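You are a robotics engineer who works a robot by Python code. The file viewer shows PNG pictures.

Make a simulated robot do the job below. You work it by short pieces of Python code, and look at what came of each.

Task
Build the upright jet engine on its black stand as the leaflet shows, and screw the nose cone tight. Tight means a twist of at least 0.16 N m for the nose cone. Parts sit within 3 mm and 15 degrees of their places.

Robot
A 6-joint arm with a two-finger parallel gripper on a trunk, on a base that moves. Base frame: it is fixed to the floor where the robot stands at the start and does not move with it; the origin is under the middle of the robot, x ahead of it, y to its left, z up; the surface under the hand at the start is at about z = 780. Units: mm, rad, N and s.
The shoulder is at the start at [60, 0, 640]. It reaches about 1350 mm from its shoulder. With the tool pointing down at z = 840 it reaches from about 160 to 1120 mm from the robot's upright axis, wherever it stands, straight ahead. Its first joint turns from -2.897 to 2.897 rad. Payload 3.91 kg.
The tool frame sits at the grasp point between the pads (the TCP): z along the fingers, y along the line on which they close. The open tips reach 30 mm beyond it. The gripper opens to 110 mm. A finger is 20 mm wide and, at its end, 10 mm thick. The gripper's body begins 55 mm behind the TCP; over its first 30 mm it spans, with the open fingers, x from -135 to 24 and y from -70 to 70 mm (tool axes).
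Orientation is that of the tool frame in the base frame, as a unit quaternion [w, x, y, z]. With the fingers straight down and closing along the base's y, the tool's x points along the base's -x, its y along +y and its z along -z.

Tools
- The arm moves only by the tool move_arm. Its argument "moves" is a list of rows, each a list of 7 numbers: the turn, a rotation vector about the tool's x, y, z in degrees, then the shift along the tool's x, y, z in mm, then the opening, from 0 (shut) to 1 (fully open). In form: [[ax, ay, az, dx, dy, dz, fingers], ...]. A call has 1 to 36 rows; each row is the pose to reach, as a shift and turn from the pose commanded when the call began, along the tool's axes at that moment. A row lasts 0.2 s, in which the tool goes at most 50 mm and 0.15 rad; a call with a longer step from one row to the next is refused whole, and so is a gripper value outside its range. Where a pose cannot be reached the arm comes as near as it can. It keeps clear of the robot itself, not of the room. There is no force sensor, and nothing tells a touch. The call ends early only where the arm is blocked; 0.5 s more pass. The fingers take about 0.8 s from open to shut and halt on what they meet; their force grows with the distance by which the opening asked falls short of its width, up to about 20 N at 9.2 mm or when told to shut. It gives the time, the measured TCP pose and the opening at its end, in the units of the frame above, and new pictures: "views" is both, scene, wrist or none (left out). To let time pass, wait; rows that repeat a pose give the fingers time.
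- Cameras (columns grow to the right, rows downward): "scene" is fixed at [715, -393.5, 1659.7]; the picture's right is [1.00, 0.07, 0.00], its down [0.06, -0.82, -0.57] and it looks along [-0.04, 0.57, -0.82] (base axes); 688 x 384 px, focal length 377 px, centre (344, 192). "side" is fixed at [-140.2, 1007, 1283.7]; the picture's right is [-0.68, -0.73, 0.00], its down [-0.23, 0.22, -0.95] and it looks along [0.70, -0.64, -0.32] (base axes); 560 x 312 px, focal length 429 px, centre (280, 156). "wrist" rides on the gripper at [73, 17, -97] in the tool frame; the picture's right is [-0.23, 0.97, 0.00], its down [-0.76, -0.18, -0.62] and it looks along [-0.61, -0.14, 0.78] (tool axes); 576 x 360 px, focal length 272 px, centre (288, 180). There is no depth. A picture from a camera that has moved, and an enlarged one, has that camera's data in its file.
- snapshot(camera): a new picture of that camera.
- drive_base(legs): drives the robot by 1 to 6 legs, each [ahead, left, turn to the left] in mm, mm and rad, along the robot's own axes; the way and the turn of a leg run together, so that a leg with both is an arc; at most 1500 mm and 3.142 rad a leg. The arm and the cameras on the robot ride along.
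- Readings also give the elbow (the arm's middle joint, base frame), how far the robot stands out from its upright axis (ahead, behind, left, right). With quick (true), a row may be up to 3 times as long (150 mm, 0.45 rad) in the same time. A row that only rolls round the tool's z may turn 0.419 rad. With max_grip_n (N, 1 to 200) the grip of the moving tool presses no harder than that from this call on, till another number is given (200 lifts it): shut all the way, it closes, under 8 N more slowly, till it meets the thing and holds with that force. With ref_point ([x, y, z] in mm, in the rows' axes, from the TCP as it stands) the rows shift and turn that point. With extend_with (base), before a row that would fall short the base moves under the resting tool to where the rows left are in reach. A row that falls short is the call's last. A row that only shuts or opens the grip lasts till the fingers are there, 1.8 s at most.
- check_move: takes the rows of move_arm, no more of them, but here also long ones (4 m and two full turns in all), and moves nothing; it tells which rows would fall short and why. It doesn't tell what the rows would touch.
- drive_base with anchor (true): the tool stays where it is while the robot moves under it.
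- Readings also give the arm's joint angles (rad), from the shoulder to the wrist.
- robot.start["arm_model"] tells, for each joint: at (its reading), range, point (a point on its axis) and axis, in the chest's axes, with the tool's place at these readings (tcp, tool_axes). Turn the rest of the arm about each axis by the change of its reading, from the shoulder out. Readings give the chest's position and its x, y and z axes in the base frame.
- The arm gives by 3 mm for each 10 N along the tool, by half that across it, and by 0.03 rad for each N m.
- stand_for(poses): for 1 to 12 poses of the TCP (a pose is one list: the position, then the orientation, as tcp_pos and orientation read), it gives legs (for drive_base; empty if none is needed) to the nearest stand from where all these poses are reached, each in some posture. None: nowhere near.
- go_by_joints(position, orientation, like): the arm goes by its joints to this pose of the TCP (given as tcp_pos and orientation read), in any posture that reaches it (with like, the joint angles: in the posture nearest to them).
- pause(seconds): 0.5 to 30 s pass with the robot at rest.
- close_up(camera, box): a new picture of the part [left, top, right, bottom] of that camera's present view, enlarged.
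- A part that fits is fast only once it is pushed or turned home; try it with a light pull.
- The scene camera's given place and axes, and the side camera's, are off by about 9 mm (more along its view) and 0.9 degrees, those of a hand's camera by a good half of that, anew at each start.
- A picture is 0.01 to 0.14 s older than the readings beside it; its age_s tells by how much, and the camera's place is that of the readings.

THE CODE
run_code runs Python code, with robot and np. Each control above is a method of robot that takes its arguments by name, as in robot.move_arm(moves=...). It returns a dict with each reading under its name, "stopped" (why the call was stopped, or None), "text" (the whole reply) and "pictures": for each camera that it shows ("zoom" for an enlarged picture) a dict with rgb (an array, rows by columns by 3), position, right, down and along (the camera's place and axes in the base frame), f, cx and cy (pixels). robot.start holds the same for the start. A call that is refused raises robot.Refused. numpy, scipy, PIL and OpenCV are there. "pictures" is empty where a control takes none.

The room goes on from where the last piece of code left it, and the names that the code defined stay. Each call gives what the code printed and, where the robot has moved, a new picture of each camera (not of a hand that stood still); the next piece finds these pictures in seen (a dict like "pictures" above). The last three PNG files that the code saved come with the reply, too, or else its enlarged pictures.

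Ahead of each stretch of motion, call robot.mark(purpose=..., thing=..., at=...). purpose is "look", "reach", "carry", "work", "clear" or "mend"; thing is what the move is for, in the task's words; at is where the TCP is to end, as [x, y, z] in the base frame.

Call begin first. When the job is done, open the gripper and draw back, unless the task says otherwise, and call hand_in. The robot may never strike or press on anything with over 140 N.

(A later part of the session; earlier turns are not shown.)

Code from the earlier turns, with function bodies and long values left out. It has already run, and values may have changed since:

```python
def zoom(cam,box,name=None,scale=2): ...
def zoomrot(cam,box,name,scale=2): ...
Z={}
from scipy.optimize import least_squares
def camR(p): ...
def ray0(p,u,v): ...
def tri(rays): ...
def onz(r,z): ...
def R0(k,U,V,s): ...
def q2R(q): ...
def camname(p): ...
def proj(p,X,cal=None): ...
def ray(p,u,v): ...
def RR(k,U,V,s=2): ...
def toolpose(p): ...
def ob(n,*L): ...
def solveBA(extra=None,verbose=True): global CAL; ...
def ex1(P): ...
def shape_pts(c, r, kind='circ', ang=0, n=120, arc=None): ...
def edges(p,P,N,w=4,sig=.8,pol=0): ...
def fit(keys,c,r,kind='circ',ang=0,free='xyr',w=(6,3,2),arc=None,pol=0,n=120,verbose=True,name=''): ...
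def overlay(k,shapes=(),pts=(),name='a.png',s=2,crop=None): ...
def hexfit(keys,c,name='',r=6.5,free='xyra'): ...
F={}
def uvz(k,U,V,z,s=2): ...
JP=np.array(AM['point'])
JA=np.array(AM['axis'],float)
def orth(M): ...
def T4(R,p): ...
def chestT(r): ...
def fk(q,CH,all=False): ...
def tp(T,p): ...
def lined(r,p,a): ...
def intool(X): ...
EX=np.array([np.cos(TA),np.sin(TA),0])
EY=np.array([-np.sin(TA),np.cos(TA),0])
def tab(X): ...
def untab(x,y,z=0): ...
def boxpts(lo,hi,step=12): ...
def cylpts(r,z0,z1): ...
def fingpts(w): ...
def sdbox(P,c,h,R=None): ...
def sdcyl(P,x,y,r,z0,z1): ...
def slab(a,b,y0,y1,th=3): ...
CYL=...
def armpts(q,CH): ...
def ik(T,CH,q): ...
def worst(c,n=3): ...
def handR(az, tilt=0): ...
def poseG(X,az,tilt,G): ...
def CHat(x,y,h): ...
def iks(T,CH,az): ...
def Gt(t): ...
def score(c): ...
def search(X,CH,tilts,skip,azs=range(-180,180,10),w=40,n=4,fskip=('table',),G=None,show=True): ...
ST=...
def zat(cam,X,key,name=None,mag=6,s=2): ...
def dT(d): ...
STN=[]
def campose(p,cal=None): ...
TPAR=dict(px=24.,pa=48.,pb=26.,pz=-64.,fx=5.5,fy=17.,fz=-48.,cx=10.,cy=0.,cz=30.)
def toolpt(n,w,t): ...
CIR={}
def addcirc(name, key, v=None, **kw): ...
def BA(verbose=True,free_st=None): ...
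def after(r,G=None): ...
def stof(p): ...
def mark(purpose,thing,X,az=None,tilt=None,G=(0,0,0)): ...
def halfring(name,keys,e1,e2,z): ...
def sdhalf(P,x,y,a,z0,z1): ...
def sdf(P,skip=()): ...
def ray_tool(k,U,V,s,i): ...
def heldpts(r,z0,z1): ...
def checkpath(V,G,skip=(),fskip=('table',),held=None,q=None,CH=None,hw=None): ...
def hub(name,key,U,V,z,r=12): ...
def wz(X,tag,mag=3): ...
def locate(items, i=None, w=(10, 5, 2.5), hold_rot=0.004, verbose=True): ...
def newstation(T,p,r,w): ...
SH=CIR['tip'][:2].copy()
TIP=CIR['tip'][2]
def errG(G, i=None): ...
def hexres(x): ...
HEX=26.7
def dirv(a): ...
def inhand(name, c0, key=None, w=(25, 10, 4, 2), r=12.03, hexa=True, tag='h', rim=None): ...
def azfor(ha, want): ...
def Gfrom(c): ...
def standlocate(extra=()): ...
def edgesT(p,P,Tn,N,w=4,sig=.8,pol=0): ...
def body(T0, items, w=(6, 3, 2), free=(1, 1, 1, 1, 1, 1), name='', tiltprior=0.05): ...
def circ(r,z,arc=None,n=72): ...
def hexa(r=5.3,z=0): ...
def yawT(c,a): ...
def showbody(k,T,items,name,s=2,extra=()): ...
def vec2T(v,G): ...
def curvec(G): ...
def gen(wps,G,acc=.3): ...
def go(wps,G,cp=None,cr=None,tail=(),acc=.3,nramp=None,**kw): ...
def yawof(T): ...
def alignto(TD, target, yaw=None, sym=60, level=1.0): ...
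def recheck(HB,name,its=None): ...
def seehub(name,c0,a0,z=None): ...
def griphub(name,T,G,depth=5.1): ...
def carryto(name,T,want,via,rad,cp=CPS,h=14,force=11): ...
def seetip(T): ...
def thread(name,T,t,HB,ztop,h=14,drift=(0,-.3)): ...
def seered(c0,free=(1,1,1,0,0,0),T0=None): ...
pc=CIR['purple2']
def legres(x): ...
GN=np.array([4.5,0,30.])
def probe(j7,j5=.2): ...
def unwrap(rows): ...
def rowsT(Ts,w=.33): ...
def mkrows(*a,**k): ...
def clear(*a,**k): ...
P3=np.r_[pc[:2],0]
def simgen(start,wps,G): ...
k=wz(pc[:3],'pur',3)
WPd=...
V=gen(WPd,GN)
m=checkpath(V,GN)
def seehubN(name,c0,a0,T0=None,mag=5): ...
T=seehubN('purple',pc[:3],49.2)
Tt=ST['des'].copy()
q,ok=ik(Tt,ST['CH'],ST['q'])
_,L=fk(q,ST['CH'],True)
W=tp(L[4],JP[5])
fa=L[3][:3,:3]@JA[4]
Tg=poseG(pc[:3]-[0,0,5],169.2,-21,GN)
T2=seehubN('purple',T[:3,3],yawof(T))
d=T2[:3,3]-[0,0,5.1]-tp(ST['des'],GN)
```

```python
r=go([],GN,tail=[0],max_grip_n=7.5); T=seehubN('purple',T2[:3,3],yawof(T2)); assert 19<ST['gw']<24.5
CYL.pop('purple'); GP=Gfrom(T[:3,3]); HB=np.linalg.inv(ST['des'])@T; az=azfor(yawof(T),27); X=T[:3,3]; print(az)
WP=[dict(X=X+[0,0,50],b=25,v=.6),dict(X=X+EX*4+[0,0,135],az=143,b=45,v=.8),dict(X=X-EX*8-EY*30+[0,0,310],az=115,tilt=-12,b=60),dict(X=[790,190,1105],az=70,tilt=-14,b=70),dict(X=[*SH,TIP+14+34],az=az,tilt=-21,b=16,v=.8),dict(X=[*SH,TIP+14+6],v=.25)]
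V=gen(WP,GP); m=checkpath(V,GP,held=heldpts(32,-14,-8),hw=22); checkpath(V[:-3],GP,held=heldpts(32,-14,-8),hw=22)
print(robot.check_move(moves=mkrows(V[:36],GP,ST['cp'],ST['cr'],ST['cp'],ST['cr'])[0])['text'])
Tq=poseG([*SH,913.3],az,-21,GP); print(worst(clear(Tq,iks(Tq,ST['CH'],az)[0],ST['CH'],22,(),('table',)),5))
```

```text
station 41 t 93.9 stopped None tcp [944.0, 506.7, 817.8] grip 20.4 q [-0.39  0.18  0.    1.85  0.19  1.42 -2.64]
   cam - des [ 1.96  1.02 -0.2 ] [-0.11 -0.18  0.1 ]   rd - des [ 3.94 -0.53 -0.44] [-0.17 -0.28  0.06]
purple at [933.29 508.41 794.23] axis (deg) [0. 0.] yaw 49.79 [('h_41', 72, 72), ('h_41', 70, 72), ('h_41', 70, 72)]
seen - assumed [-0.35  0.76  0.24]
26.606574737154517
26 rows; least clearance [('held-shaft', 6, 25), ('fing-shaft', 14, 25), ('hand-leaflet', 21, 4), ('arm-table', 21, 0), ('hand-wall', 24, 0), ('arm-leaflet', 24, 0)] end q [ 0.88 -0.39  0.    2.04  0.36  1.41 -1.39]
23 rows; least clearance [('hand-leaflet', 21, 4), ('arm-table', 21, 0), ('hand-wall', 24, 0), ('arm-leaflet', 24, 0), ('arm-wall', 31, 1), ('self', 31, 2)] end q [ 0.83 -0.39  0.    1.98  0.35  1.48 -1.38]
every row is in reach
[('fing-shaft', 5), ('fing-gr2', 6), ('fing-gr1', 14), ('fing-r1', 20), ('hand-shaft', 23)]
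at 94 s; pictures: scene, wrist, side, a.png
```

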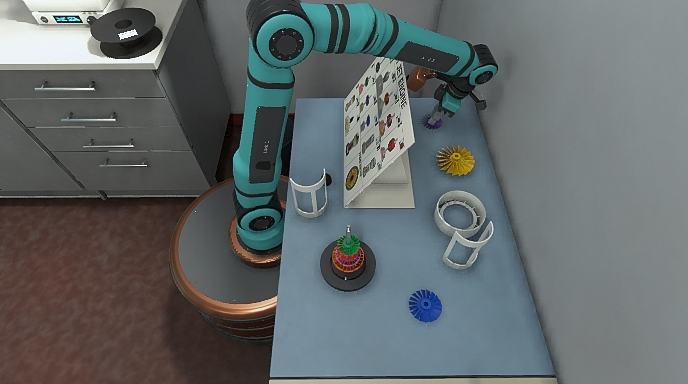

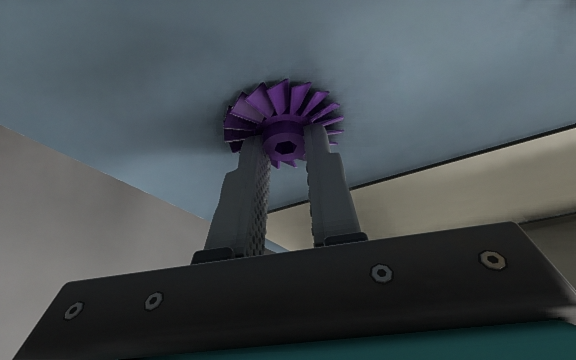

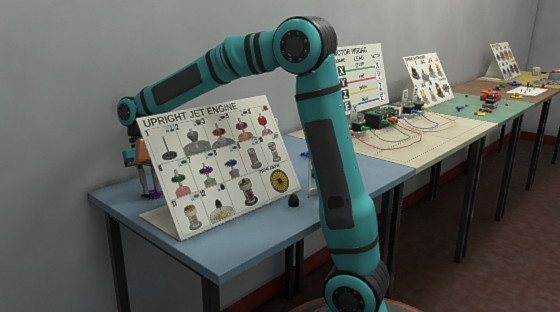

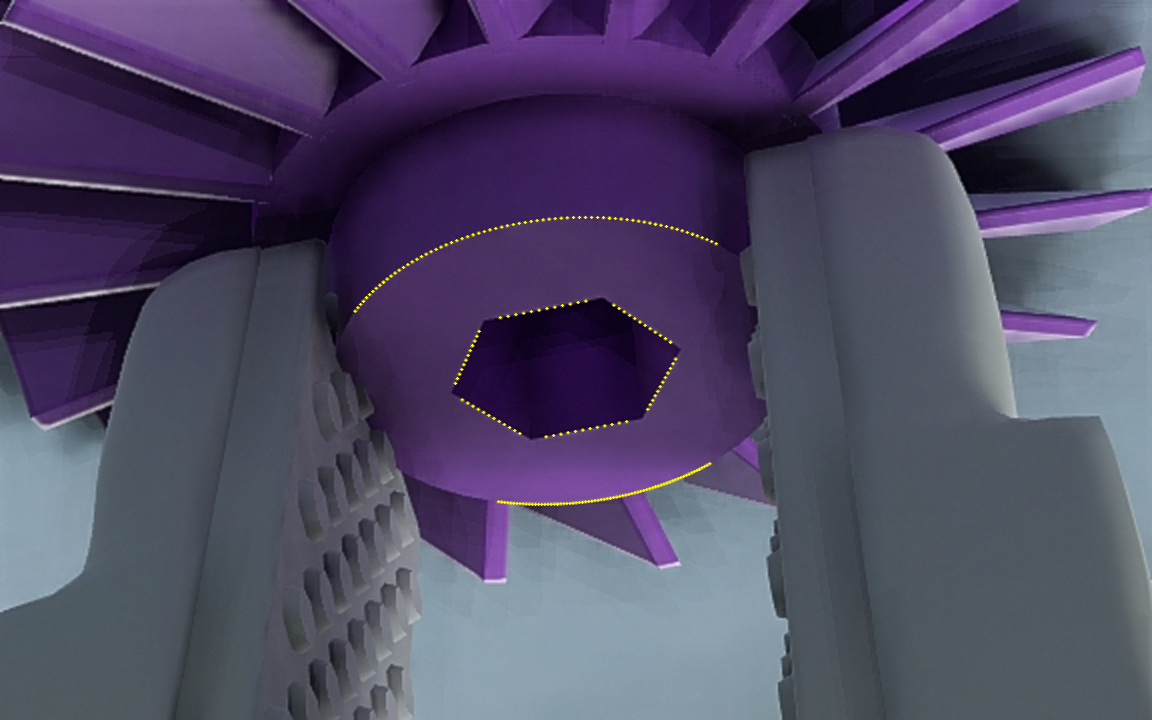

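```python
WP[-1]['X']=[*SH,TIP+14+9]
mark('carry','purple compressor disc',[*SH,TIP+23],az=az,tilt=-21,G=GP); r=go(WP,GP,cp=[-.5,1,-.8],nramp=20,max_grip_n=11)
T=seehubN('purple',None,None,T0=ST['des']@HB)
zat('side',[*SH,TIP+10],'tmpd','b.png',s=2.5); zat('scene',[*SH,TIP+10],'tmps','c.png')
```

```text
station 42 t 100.2 stopped None tcp [695.5, -3.7, 1017.4] grip 20.0 q [ 0.88 -0.39  0.    2.04  0.36  1.42 -1.39]
   cam - des [ 1.96  0.03 -1.81] [-0.08 -0.04  0.1 ]   rd - des [ 1.74 -0.14 -1.34] [-0.26 -0.02  0.15]
purple at [699.92  -0.42 994.69] axis (deg) [ 0. -0.] yaw -93.35 [('h_42', 72, 72), ('h_42', 60, 67), ('h_42', 65, 71)]
seen - assumed [ 0.03  0.02 -0.04]
at 100 s; pictures: scene, wrist, side, a.png, b.png, c.png
```

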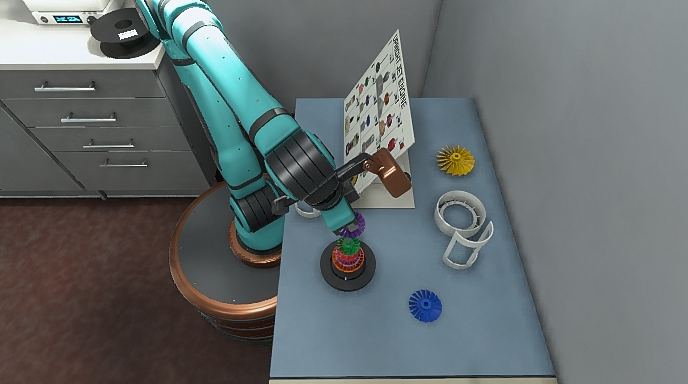

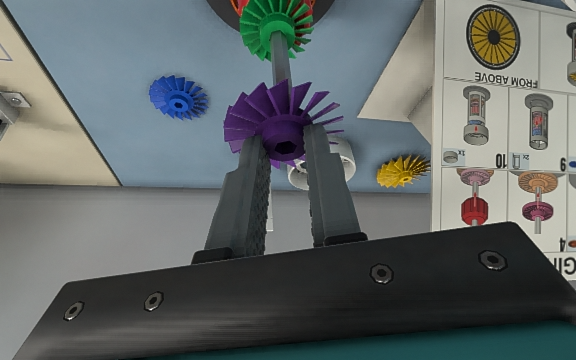

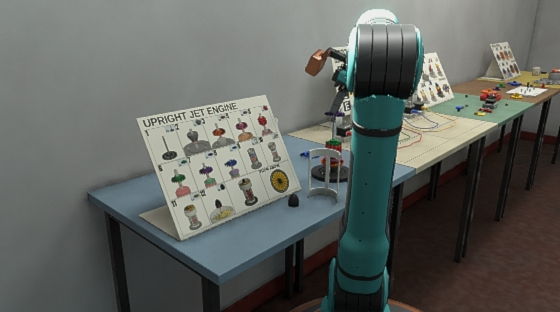

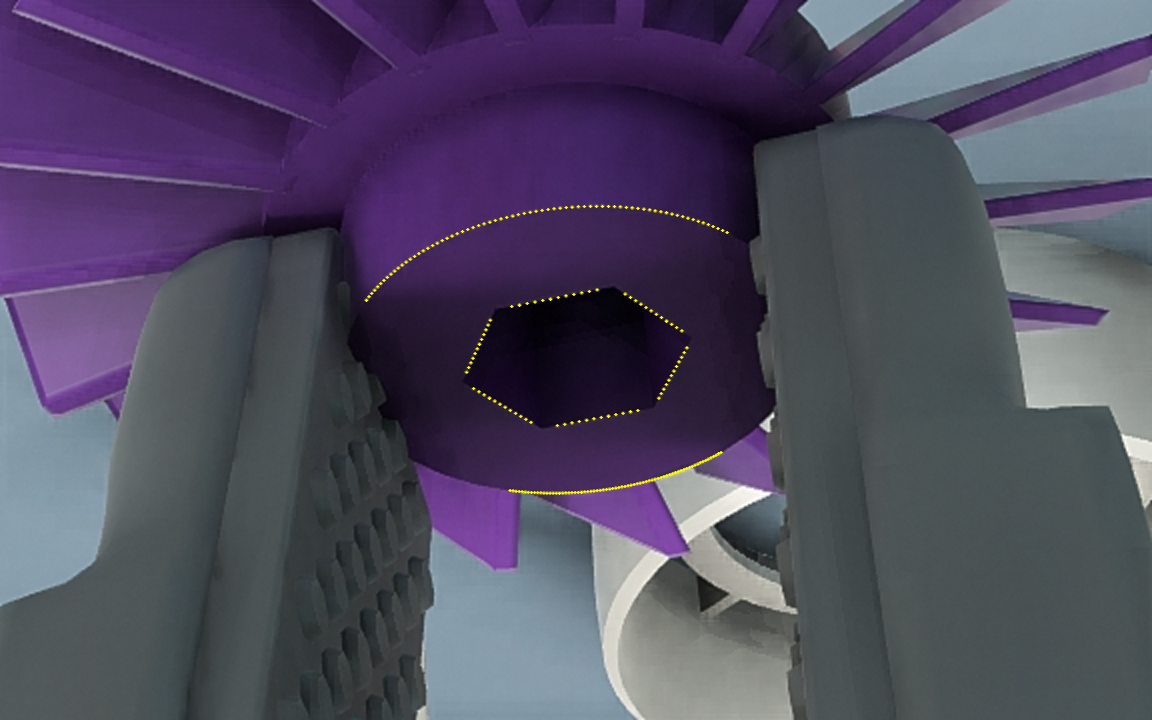

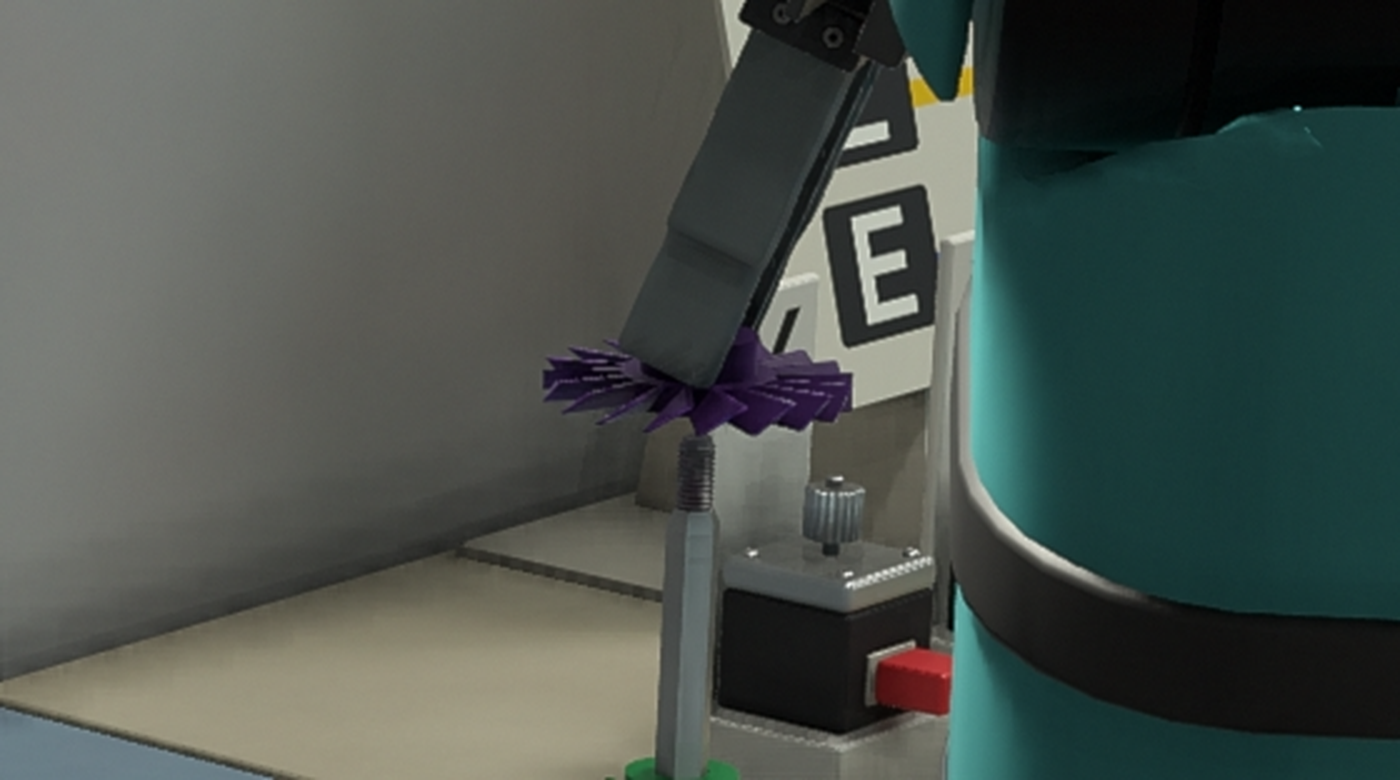

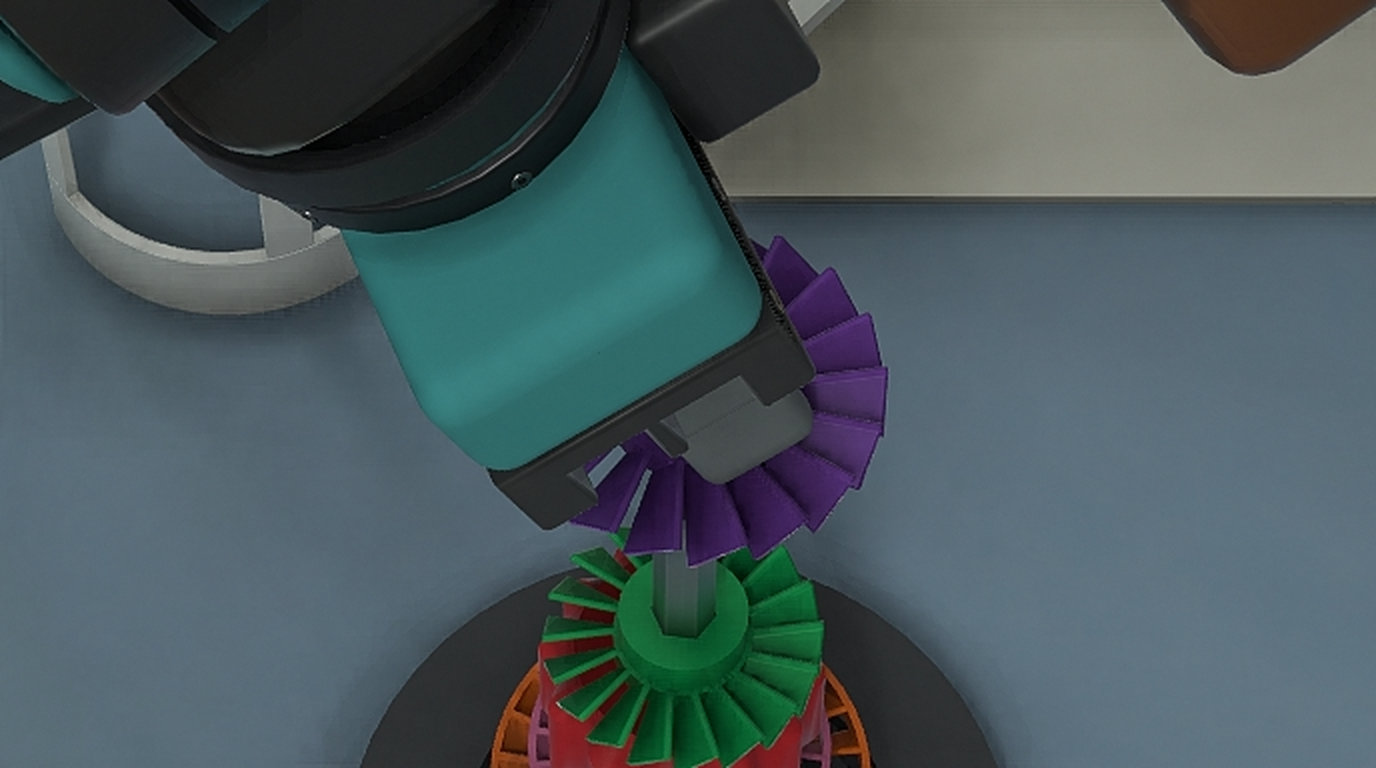

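```python
i=ST['i']; HB=np.linalg.inv(STN[i]['T'])@T
kg=wz([*SH,899],'green',4); kb=wz(CIR['blue'][:3],'blue',5); ks=wz([*SH,800],'stand',2.5)
gh=fit(['tmps'],[*SH,899.25],12.03,free='xy',name='green hub',w=(3,2))
Tt=locate([(kg,gh['c'],12.03,(70,340),1),(kb,CIR['blue'][:3],12.03,None,1),(ks,CIR['stand'][:3],CIR['stand'][3],(-75,-30),1),(ks,CIR['stand'][:3],CIR['stand'][3],(70,105),1)],w=(12,6,3,2),hold_rot=.0015)
TD=Tt@HB; print('bore - shaft',TD[:3,3]-[*SH,TIP+14],yawof(TD)%60)
tips=np.array([uvz('tmps',u,v,TD[2,3]-7.5) for u,v in [(779,236),(832,268),(871,314),(888,368),(884,433),(861,488),(815,531),(757,560),(691,567),(626,554),(570,520)]])
s=least_squares(lambda x:np.hypot(*(tips[:,:2]-x[:2]).T)-x[2],[*SH,31]); print('scene: blade circle - shaft',s.x-[*SH,0],s.fun)
print('screw',proj(Z['tmpd'],tp(Tt,toolpt(('fs',1,1),20,TPAR)))*2.5-.5,'seen (832,37)')
overlay(kg,[gh,dict(x=SH[0],y=SH[1],z=940,r=5.4),dict(x=SH[0],y=SH[1],z=925,r=5.4)],name='a.png'); overlay(ks,[dict(zip('xyzr',CIR['stand']))],name='b.png'); overlay('tmpd',[tp(TD,circ(s.x[2],-7.5)[0]),tp(TD,circ(12,0)[0])],name='c.png',s=2.5)
```

```text
green hub circ {'x': 699.87, 'y': -0.57, 'z': 899.25, 'r': 12.03, 'a': 0.0} inl 104 / 118 med 0.12
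located 42 true-des [ 1.46 -0.92 -1.61] [-0.18 -0.06  0.14] true-cmd [ 1.96 -1.92 -0.81]
  inliers [('green_42', 63), ('blue_42', 71), ('stand_42', 36), ('stand_42', 18)]
bore - shaft [ 1.51 -0.96  7.34] 26.791582968170587
scene: blade circle - shaft [ 1.4  -2.99 33.16] [ 0.29  0.22  0.1  -0.46 -0.63  0.03  0.08  0.6   0.42  0.09 -0.75]
screw [830.89  38.54] seen (832,37)
at 100 s; pictures: a.png, b.png, c.png
```

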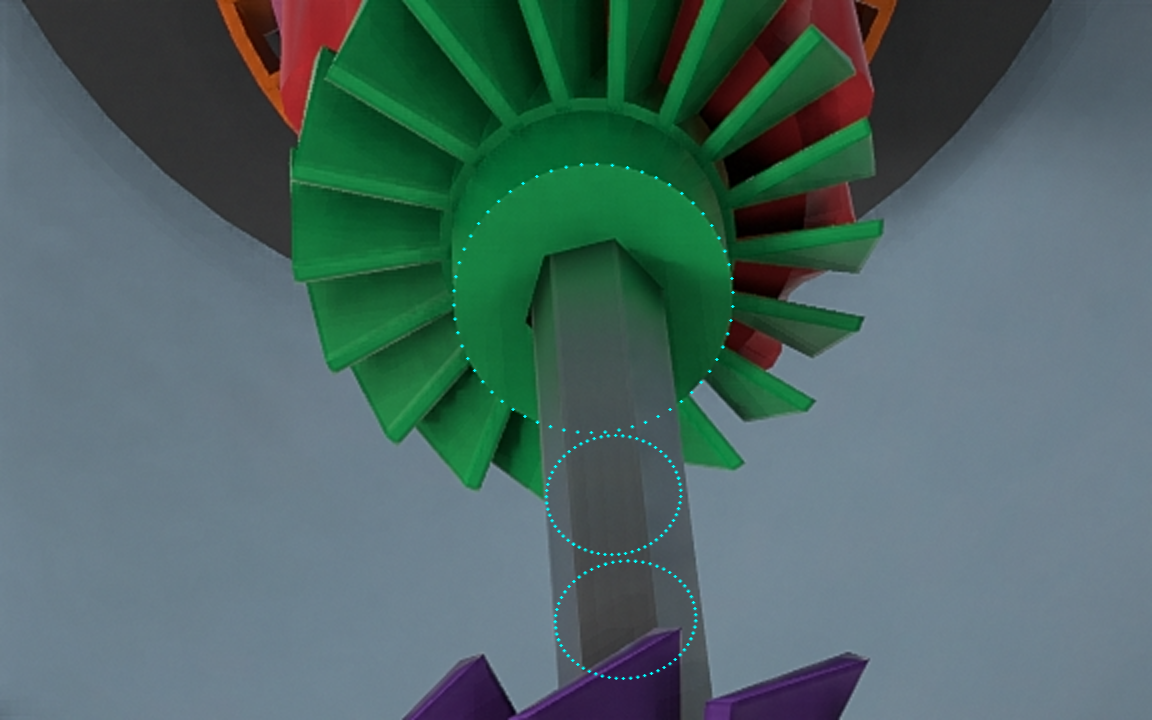

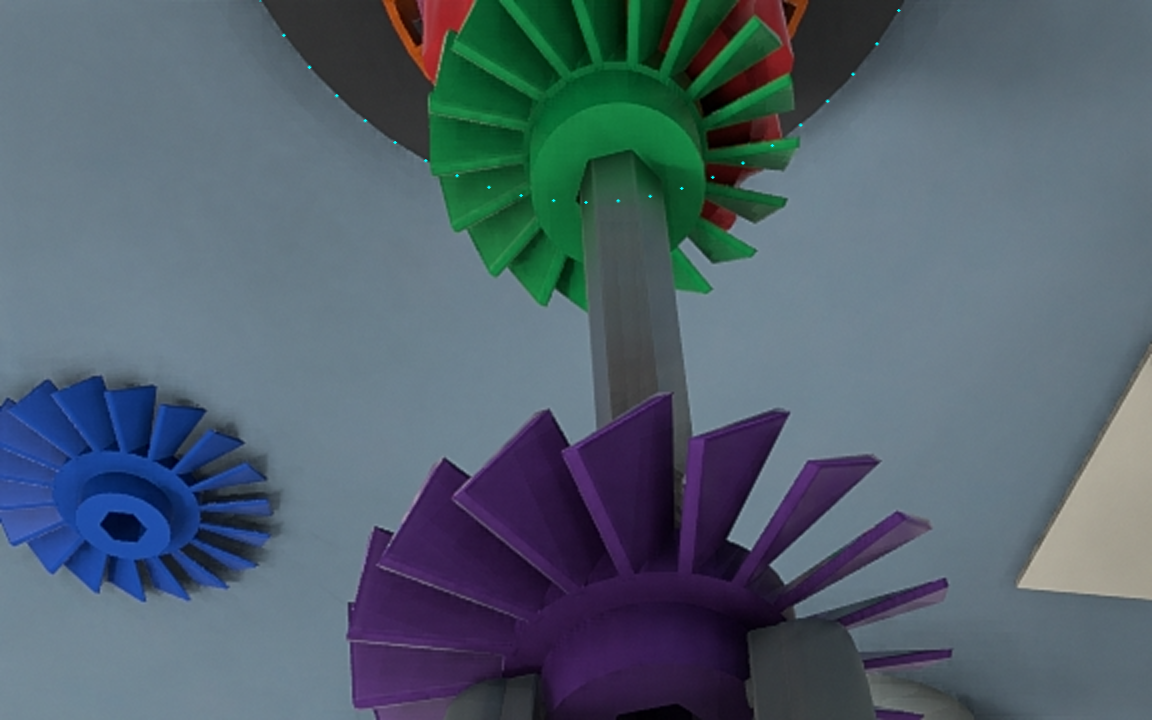

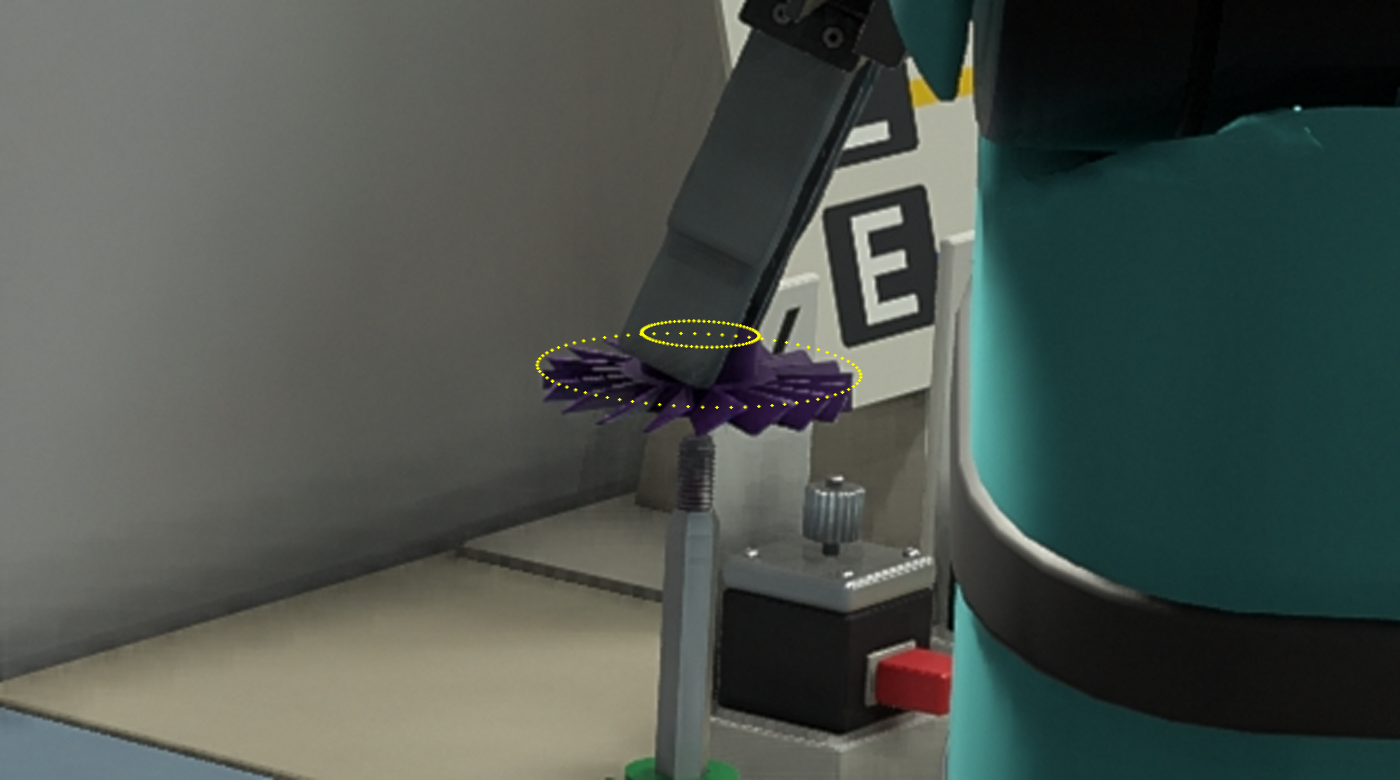

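```python
def thread2(name,TD,target,HB,ztop,h=14,drift=(0,0),see=None):
    GP,w1=alignto(TD,[*target,TD[2,3]-2],HEX,level=0); dz=tp(ST['des'],GP)[2]-TD[2,3]
    mark('carry',name,[*SH,ztop],G=GP)
    go([w1|dict(v=.06,b=1),dict(X=np.r_[w1['X'][:2],944+h+dz],v=.13)],GP)
    T0=ST['des']@HB; T=recheck(HB,name); d=T[:3,3]-T0[:3,3]; up=ST['r']['tcp_pos'][2]-ST['des'][2,3]+dz
    assert abs(d).max()<1.3 and up<3.2,'did not go on'
    X=tp(ST['des'],GP); X[2]=ztop+.4+dz; X[:2]+=drift
    go([dict(X=X,v=.45)],GP); T=recheck(HB,name); return GP
GP=thread2('purple compressor disc',TD,SH+[-.05,-.2],HB,913.3)
zat('side',[*SH,910],'tmpd','b.png',s=2.5)
```

```text
shift [-1.56  0.76 -2.  ] yaw -0.09 level [0. 0.]
station 43 t 102.1 stopped None tcp [693.8, -3.7, 982.6] grip 20.0 q [ 0.88 -0.39  0.    2.1   0.37  1.36 -1.42]
   cam - des [ 1.92 -0.08 -0.92] [-0.13 -0.07  0.25]   rd - des [ 1.61 -0.9  -1.07] [-0.16 -0.02  0.4 ]
purple compressor disc at [698.62   0.43 959.4 ] axis (deg) [0. 0.] yaw -93.56 [('h_43', 52, 67), ('h_43', 70, 71), ('h_43', 26, 65)]
moved in grip [ 0.27  0.09 -0.21] -0.1
station 44 t 103.2 stopped None tcp [694.1, -3.4, 936.7] grip 20.0 q [ 0.88 -0.39  0.    2.18  0.38  1.28 -1.45]
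   cam - des [ 1.76 -0.07 -1.77] [-0.13 -0.04  0.32]   rd - des [ 1.91 -0.6  -2.67] [-0.03 -0.1   0.41]
purple compressor disc at [699.2    0.58 914.63] axis (deg) [0. 0.] yaw -93.37 [('h_44', 35, 40), ('h_44', 72, 72), ('h_44', 2, 2)]
moved in grip [ 0.85  0.24 -0.69] 0.1
at 103 s; pictures: scene, wrist, side, a.png, b.png
```

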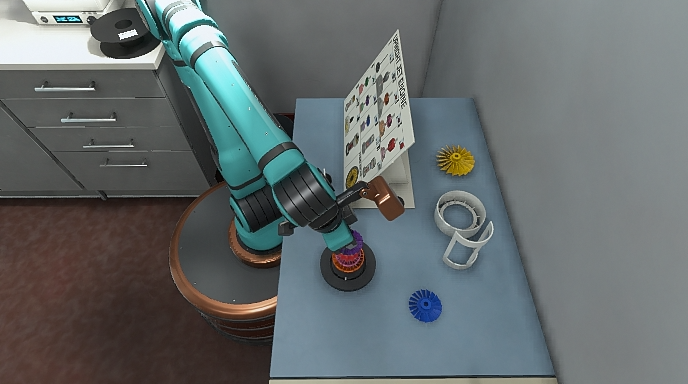

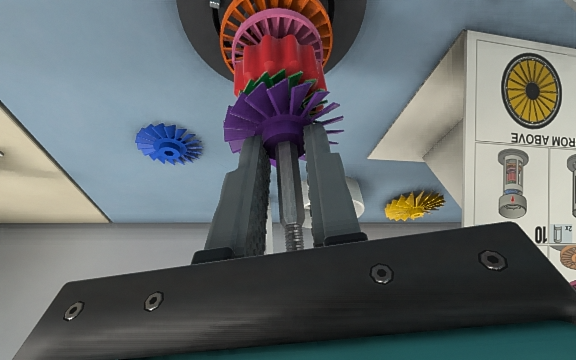

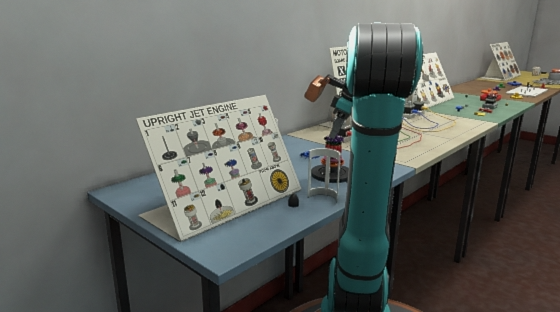

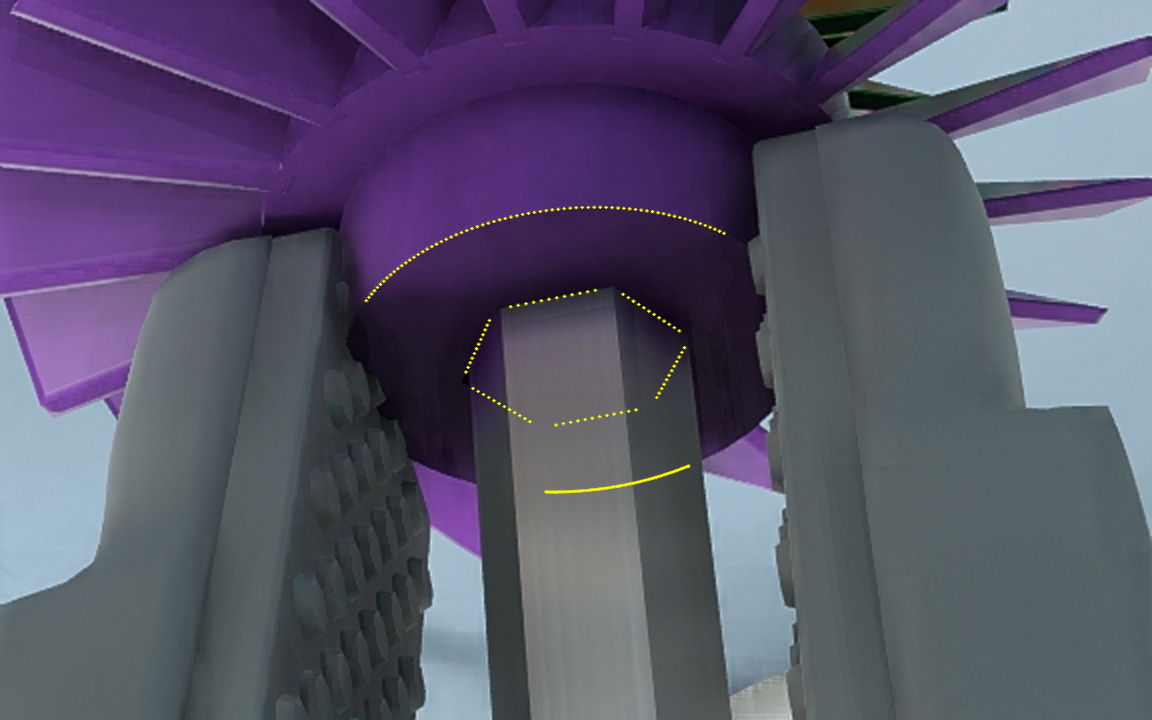

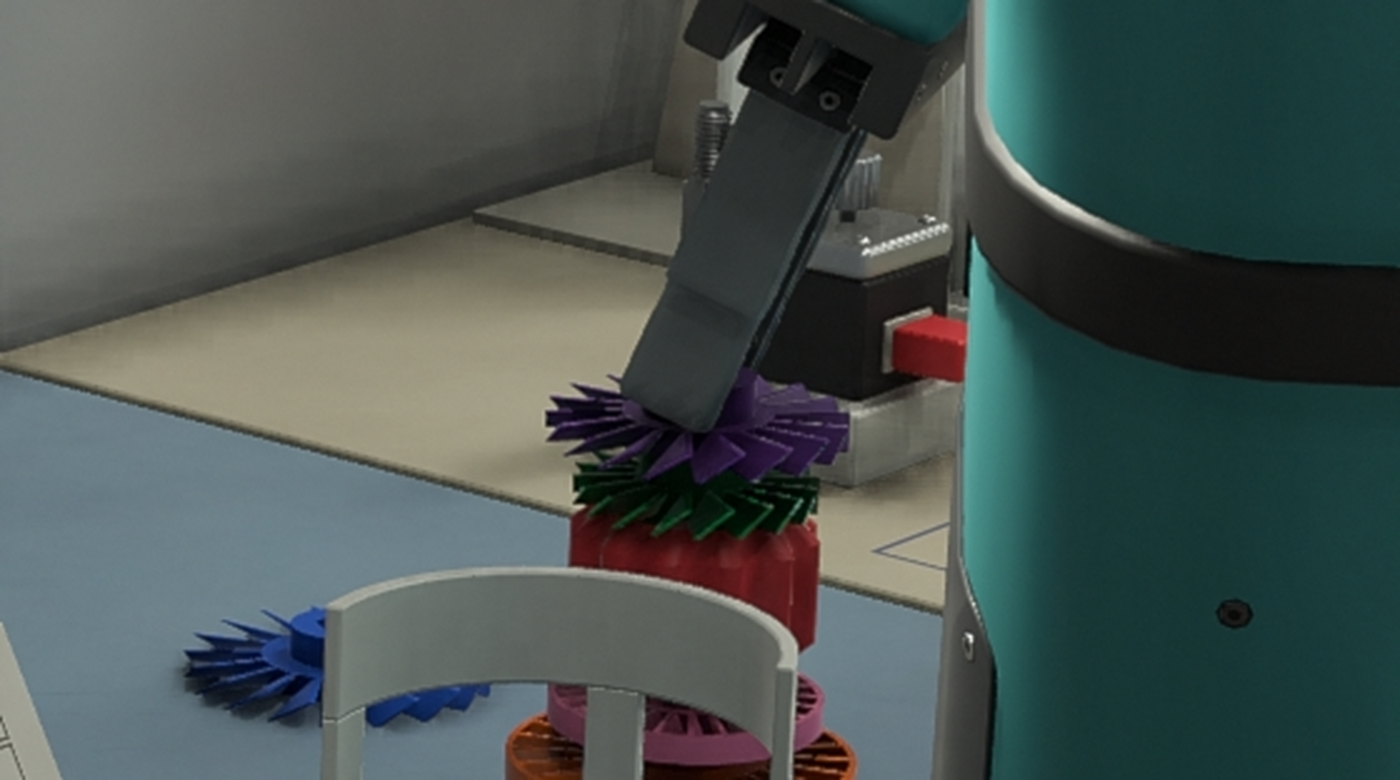

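```python
CPS2=ST['cp']+np.array([-1.55,.76,1.6]); print(CPS2)
mark('clear','purple compressor disc',tp(ST['des'],GP),G=GP)
r=go([],GP,tail=[38])
CYL['pu1']=(SH[0],SH[1],32,899,906); CYL['pu2']=(SH[0],SH[1],12,899,913.4)
c=CIR['blue']; azb=F['blueh']['a']; X=tp(ST['des'],GN)
WP=[dict(X=X+[0,0,92],b=25,v=.7),dict(X=[810,-85,1000],az=10,b=60),dict(X=[c[0],c[1],880],az=azb,w=36,b=40),dict(X=[c[0],c[1],796],v=.6)]
V=gen(WP,GN); m=checkpath(V,GN); print(V[:,:6].round(0)); m2=checkpath(V[3:],GN,skip=('blue','blueh'))
Tg=poseG(c[:3]-[0,0,5],azb,-21,GN); print(worst(clear(Tg,iks(Tg,ST['CH'],azb)[0],ST['CH'],32,('blue','blueh'),('table',)),4))
```

```text
[-2.05  1.76  0.8 ]
station 45 t 103.8 stopped None tcp [693.3, -4.1, 936.7] grip 38.1 q [ 0.88 -0.38  0.    2.18  0.38  1.28 -1.45]
   cam - des [ 2.5  -0.66 -2.55] [-0.02 -0.08  0.31]   rd - des [ 1.11 -1.3  -2.67] [-0.01 -0.1   0.3 ]
14 rows; least clearance [('fing-blueh', 7, 13), ('fing-blue', 7, 13), ('fing-pu2', 9, 0), ('fing-shaft', 12, 0), ('fing-pu1', 13, 0), ('fing-gr2', 21, 0)] end q [ 0.69 -0.03  0.    2.1   0.33  0.83 -0.93]
[[ 698.    0.  921.   27.  -21.   38.]
 [ 698.    0.  946.   27.  -21.   38.]
 [ 698.    0.  979.   27.  -21.   38.]
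 [ 717.  -15. 1001.   24.  -21.   38.]
 [ 751.  -40. 1001.   19.  -21.   38.]
 [ 785.  -65.  997.   14.  -21.   38.]
 [ 818.  -82.  978.    9.  -21.   38.]
 [ 844.  -87.  944.    7.  -21.   37.]
 [ 866.  -88.  908.    5.  -21.   36.]
 [ 880.  -89.  873.    3.  -21.   36.]
 [ 884.  -90.  842.    3.  -21.   36.]
 [ 884.  -90.  818.    3.  -21.   36.]
 [ 884.  -90.  802.    3.  -21.   36.]
 [ 884.  -90.  796.    3.  -21.   36.]]
11 rows; least clearance [('fing-shaft', 28, 0), ('hand-pu1', 43, 9), ('hand-B', 43, 10), ('arm-table', 44, 10), ('hand-gr1', 49, 10), ('hand-r1', 49, 10)] end q [ 0.69 -0.03  0.    2.1   0.33  0.83 -0.93]
[('hand-B', 43), ('arm-table', 44), ('hand-pu1', 44), ('hand-r1', 48)]
at 104 s; pictures: scene, wrist, side
```

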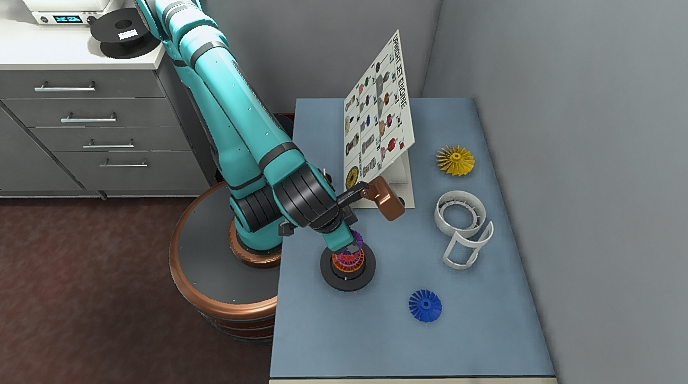

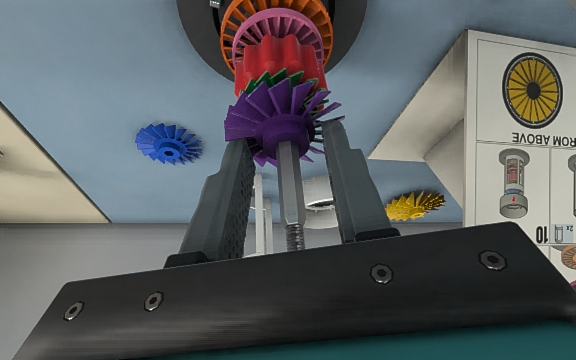

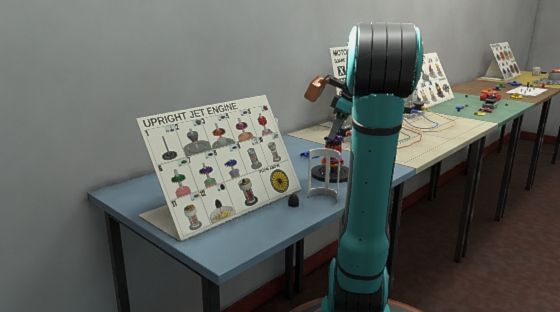

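```python
mark('reach','blue compressor disc',c[:3]-[0,0,5],az=azb,G=GN)
r=go(WP,GN,cp=[-1.8,1.8,.6],nramp=6)
T=seehubN('blue',c[:3],azb); assert abs(T[:3,3]-c[:3]).max()<4
go([dict(X=T[:3,3]-[0,0,5.1],w=31,v=.15)],GN); go([],GN,tail=[0],max_grip_n=7.5)
T=seehubN('blue',T[:3,3],yawof(T)); assert 19<ST['gw']<24.5
CYL.pop('blue');CYL.pop('blueh')
GP=Gfrom(T[:3,3]); HB=np.linalg.inv(ST['des'])@T; az=azfor(yawof(T),27); X=T[:3,3]
WP=[dict(X=X+[-8,0,215],b=70,v=.8),dict(X=[*SH,TIP+14+30],az=az,b=14,v=.8),dict(X=[*SH,TIP+14+7],v=.25)]
V=gen(WP,GP); m=checkpath(V,GP,held=heldpts(39,-14,-8),hw=22); assert m>5
mark('carry','blue compressor disc',[*SH,TIP+21],az=az,G=GP); r=go(WP,GP,cp=CPS2,nramp=8,max_grip_n=11)
T=seehubN('blue',None,None,T0=ST['des']@HB)
zat('side',[*SH,TIP+10],'tmpd','b.png',s=2.5); zat('scene',[*SH,TIP+10],'tmps','c.png')
```

```text
station 46 t 107.5 stopped None tcp [878.3, -88.7, 825.1] grip 36.3 q [ 0.69 -0.04  0.    2.1   0.34  0.83 -0.95]
   cam - des [ 1.74  1.04 -0.62] [ 0.16 -0.35  0.27]   rd - des [ 1.08  1.16 -0.52] [ 0.03 -0.34  0.25]
blue at [883.17 -89.57 793.66] axis (deg) [0. 0.] yaw 2.65 [('h_46', 72, 72), ('h_46', 67, 72), ('h_46', 69, 72)]
seen - assumed [-0.59 -0.03  0.51]
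station 47 t 108.5 stopped None tcp [879.5, -88.6, 817.9] grip 31.2 q [ 0.69 -0.04  0.    2.11  0.35  0.82 -0.95]
   cam - des [ 0.4   1.26 -0.17] [ 0.06 -0.23  0.21]   rd - des [ 2.87  1.29 -0.28] [ 0.14 -0.33  0.27]
station 48 t 110.8 stopped None tcp [879.9, -88.4, 818.7] grip 20.6 q [ 0.69 -0.04  0.    2.11  0.35  0.82 -0.95]
   cam - des [ 0.99  2.57 -0.34] [ 0.34 -0.23  0.21]   rd - des [3.27 1.49 0.52] [ 0.25 -0.33  0.3 ]
blue at [882.75 -89.69 792.98] axis (deg) [0. 0.] yaw 2.8 [('h_48', 72, 72), ('h_48', 69, 72), ('h_48', 70, 72)]
seen - assumed [-0.42 -0.12 -0.68]
13 rows; least clearance [('held-shaft', 7, 12), ('fing-shaft', 16, 12), ('hand-pu1', 42, 0), ('hand-B', 44, 0), ('arm-table', 44, 0), ('hand-gr1', 49, 0)] end q [ 0.88 -0.39  0.    2.04  0.36  1.42 -1.38]
station 49 t 114.8 stopped None tcp [694.4, -1.7, 1016.5] grip 20.3 q [ 0.88 -0.39  0.    2.04  0.37  1.42 -1.39]
   cam - des [ 0.46  1.76 -0.72] [0.29 0.03 0.07]   rd - des [ 0.04  1.4  -1.43] [ 0.23 -0.04  0.07]
blue at [699.91  -0.44 992.69] axis (deg) [-0.  0.] yaw 26.75 [('h_49', 72, 72), ('h_49', 71, 72), ('h_49', 70, 72)]
seen - assumed [ 0.02 -0.   -0.04]
at 115 s; pictures: scene, wrist, side, a.png, b.png, c.png
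```

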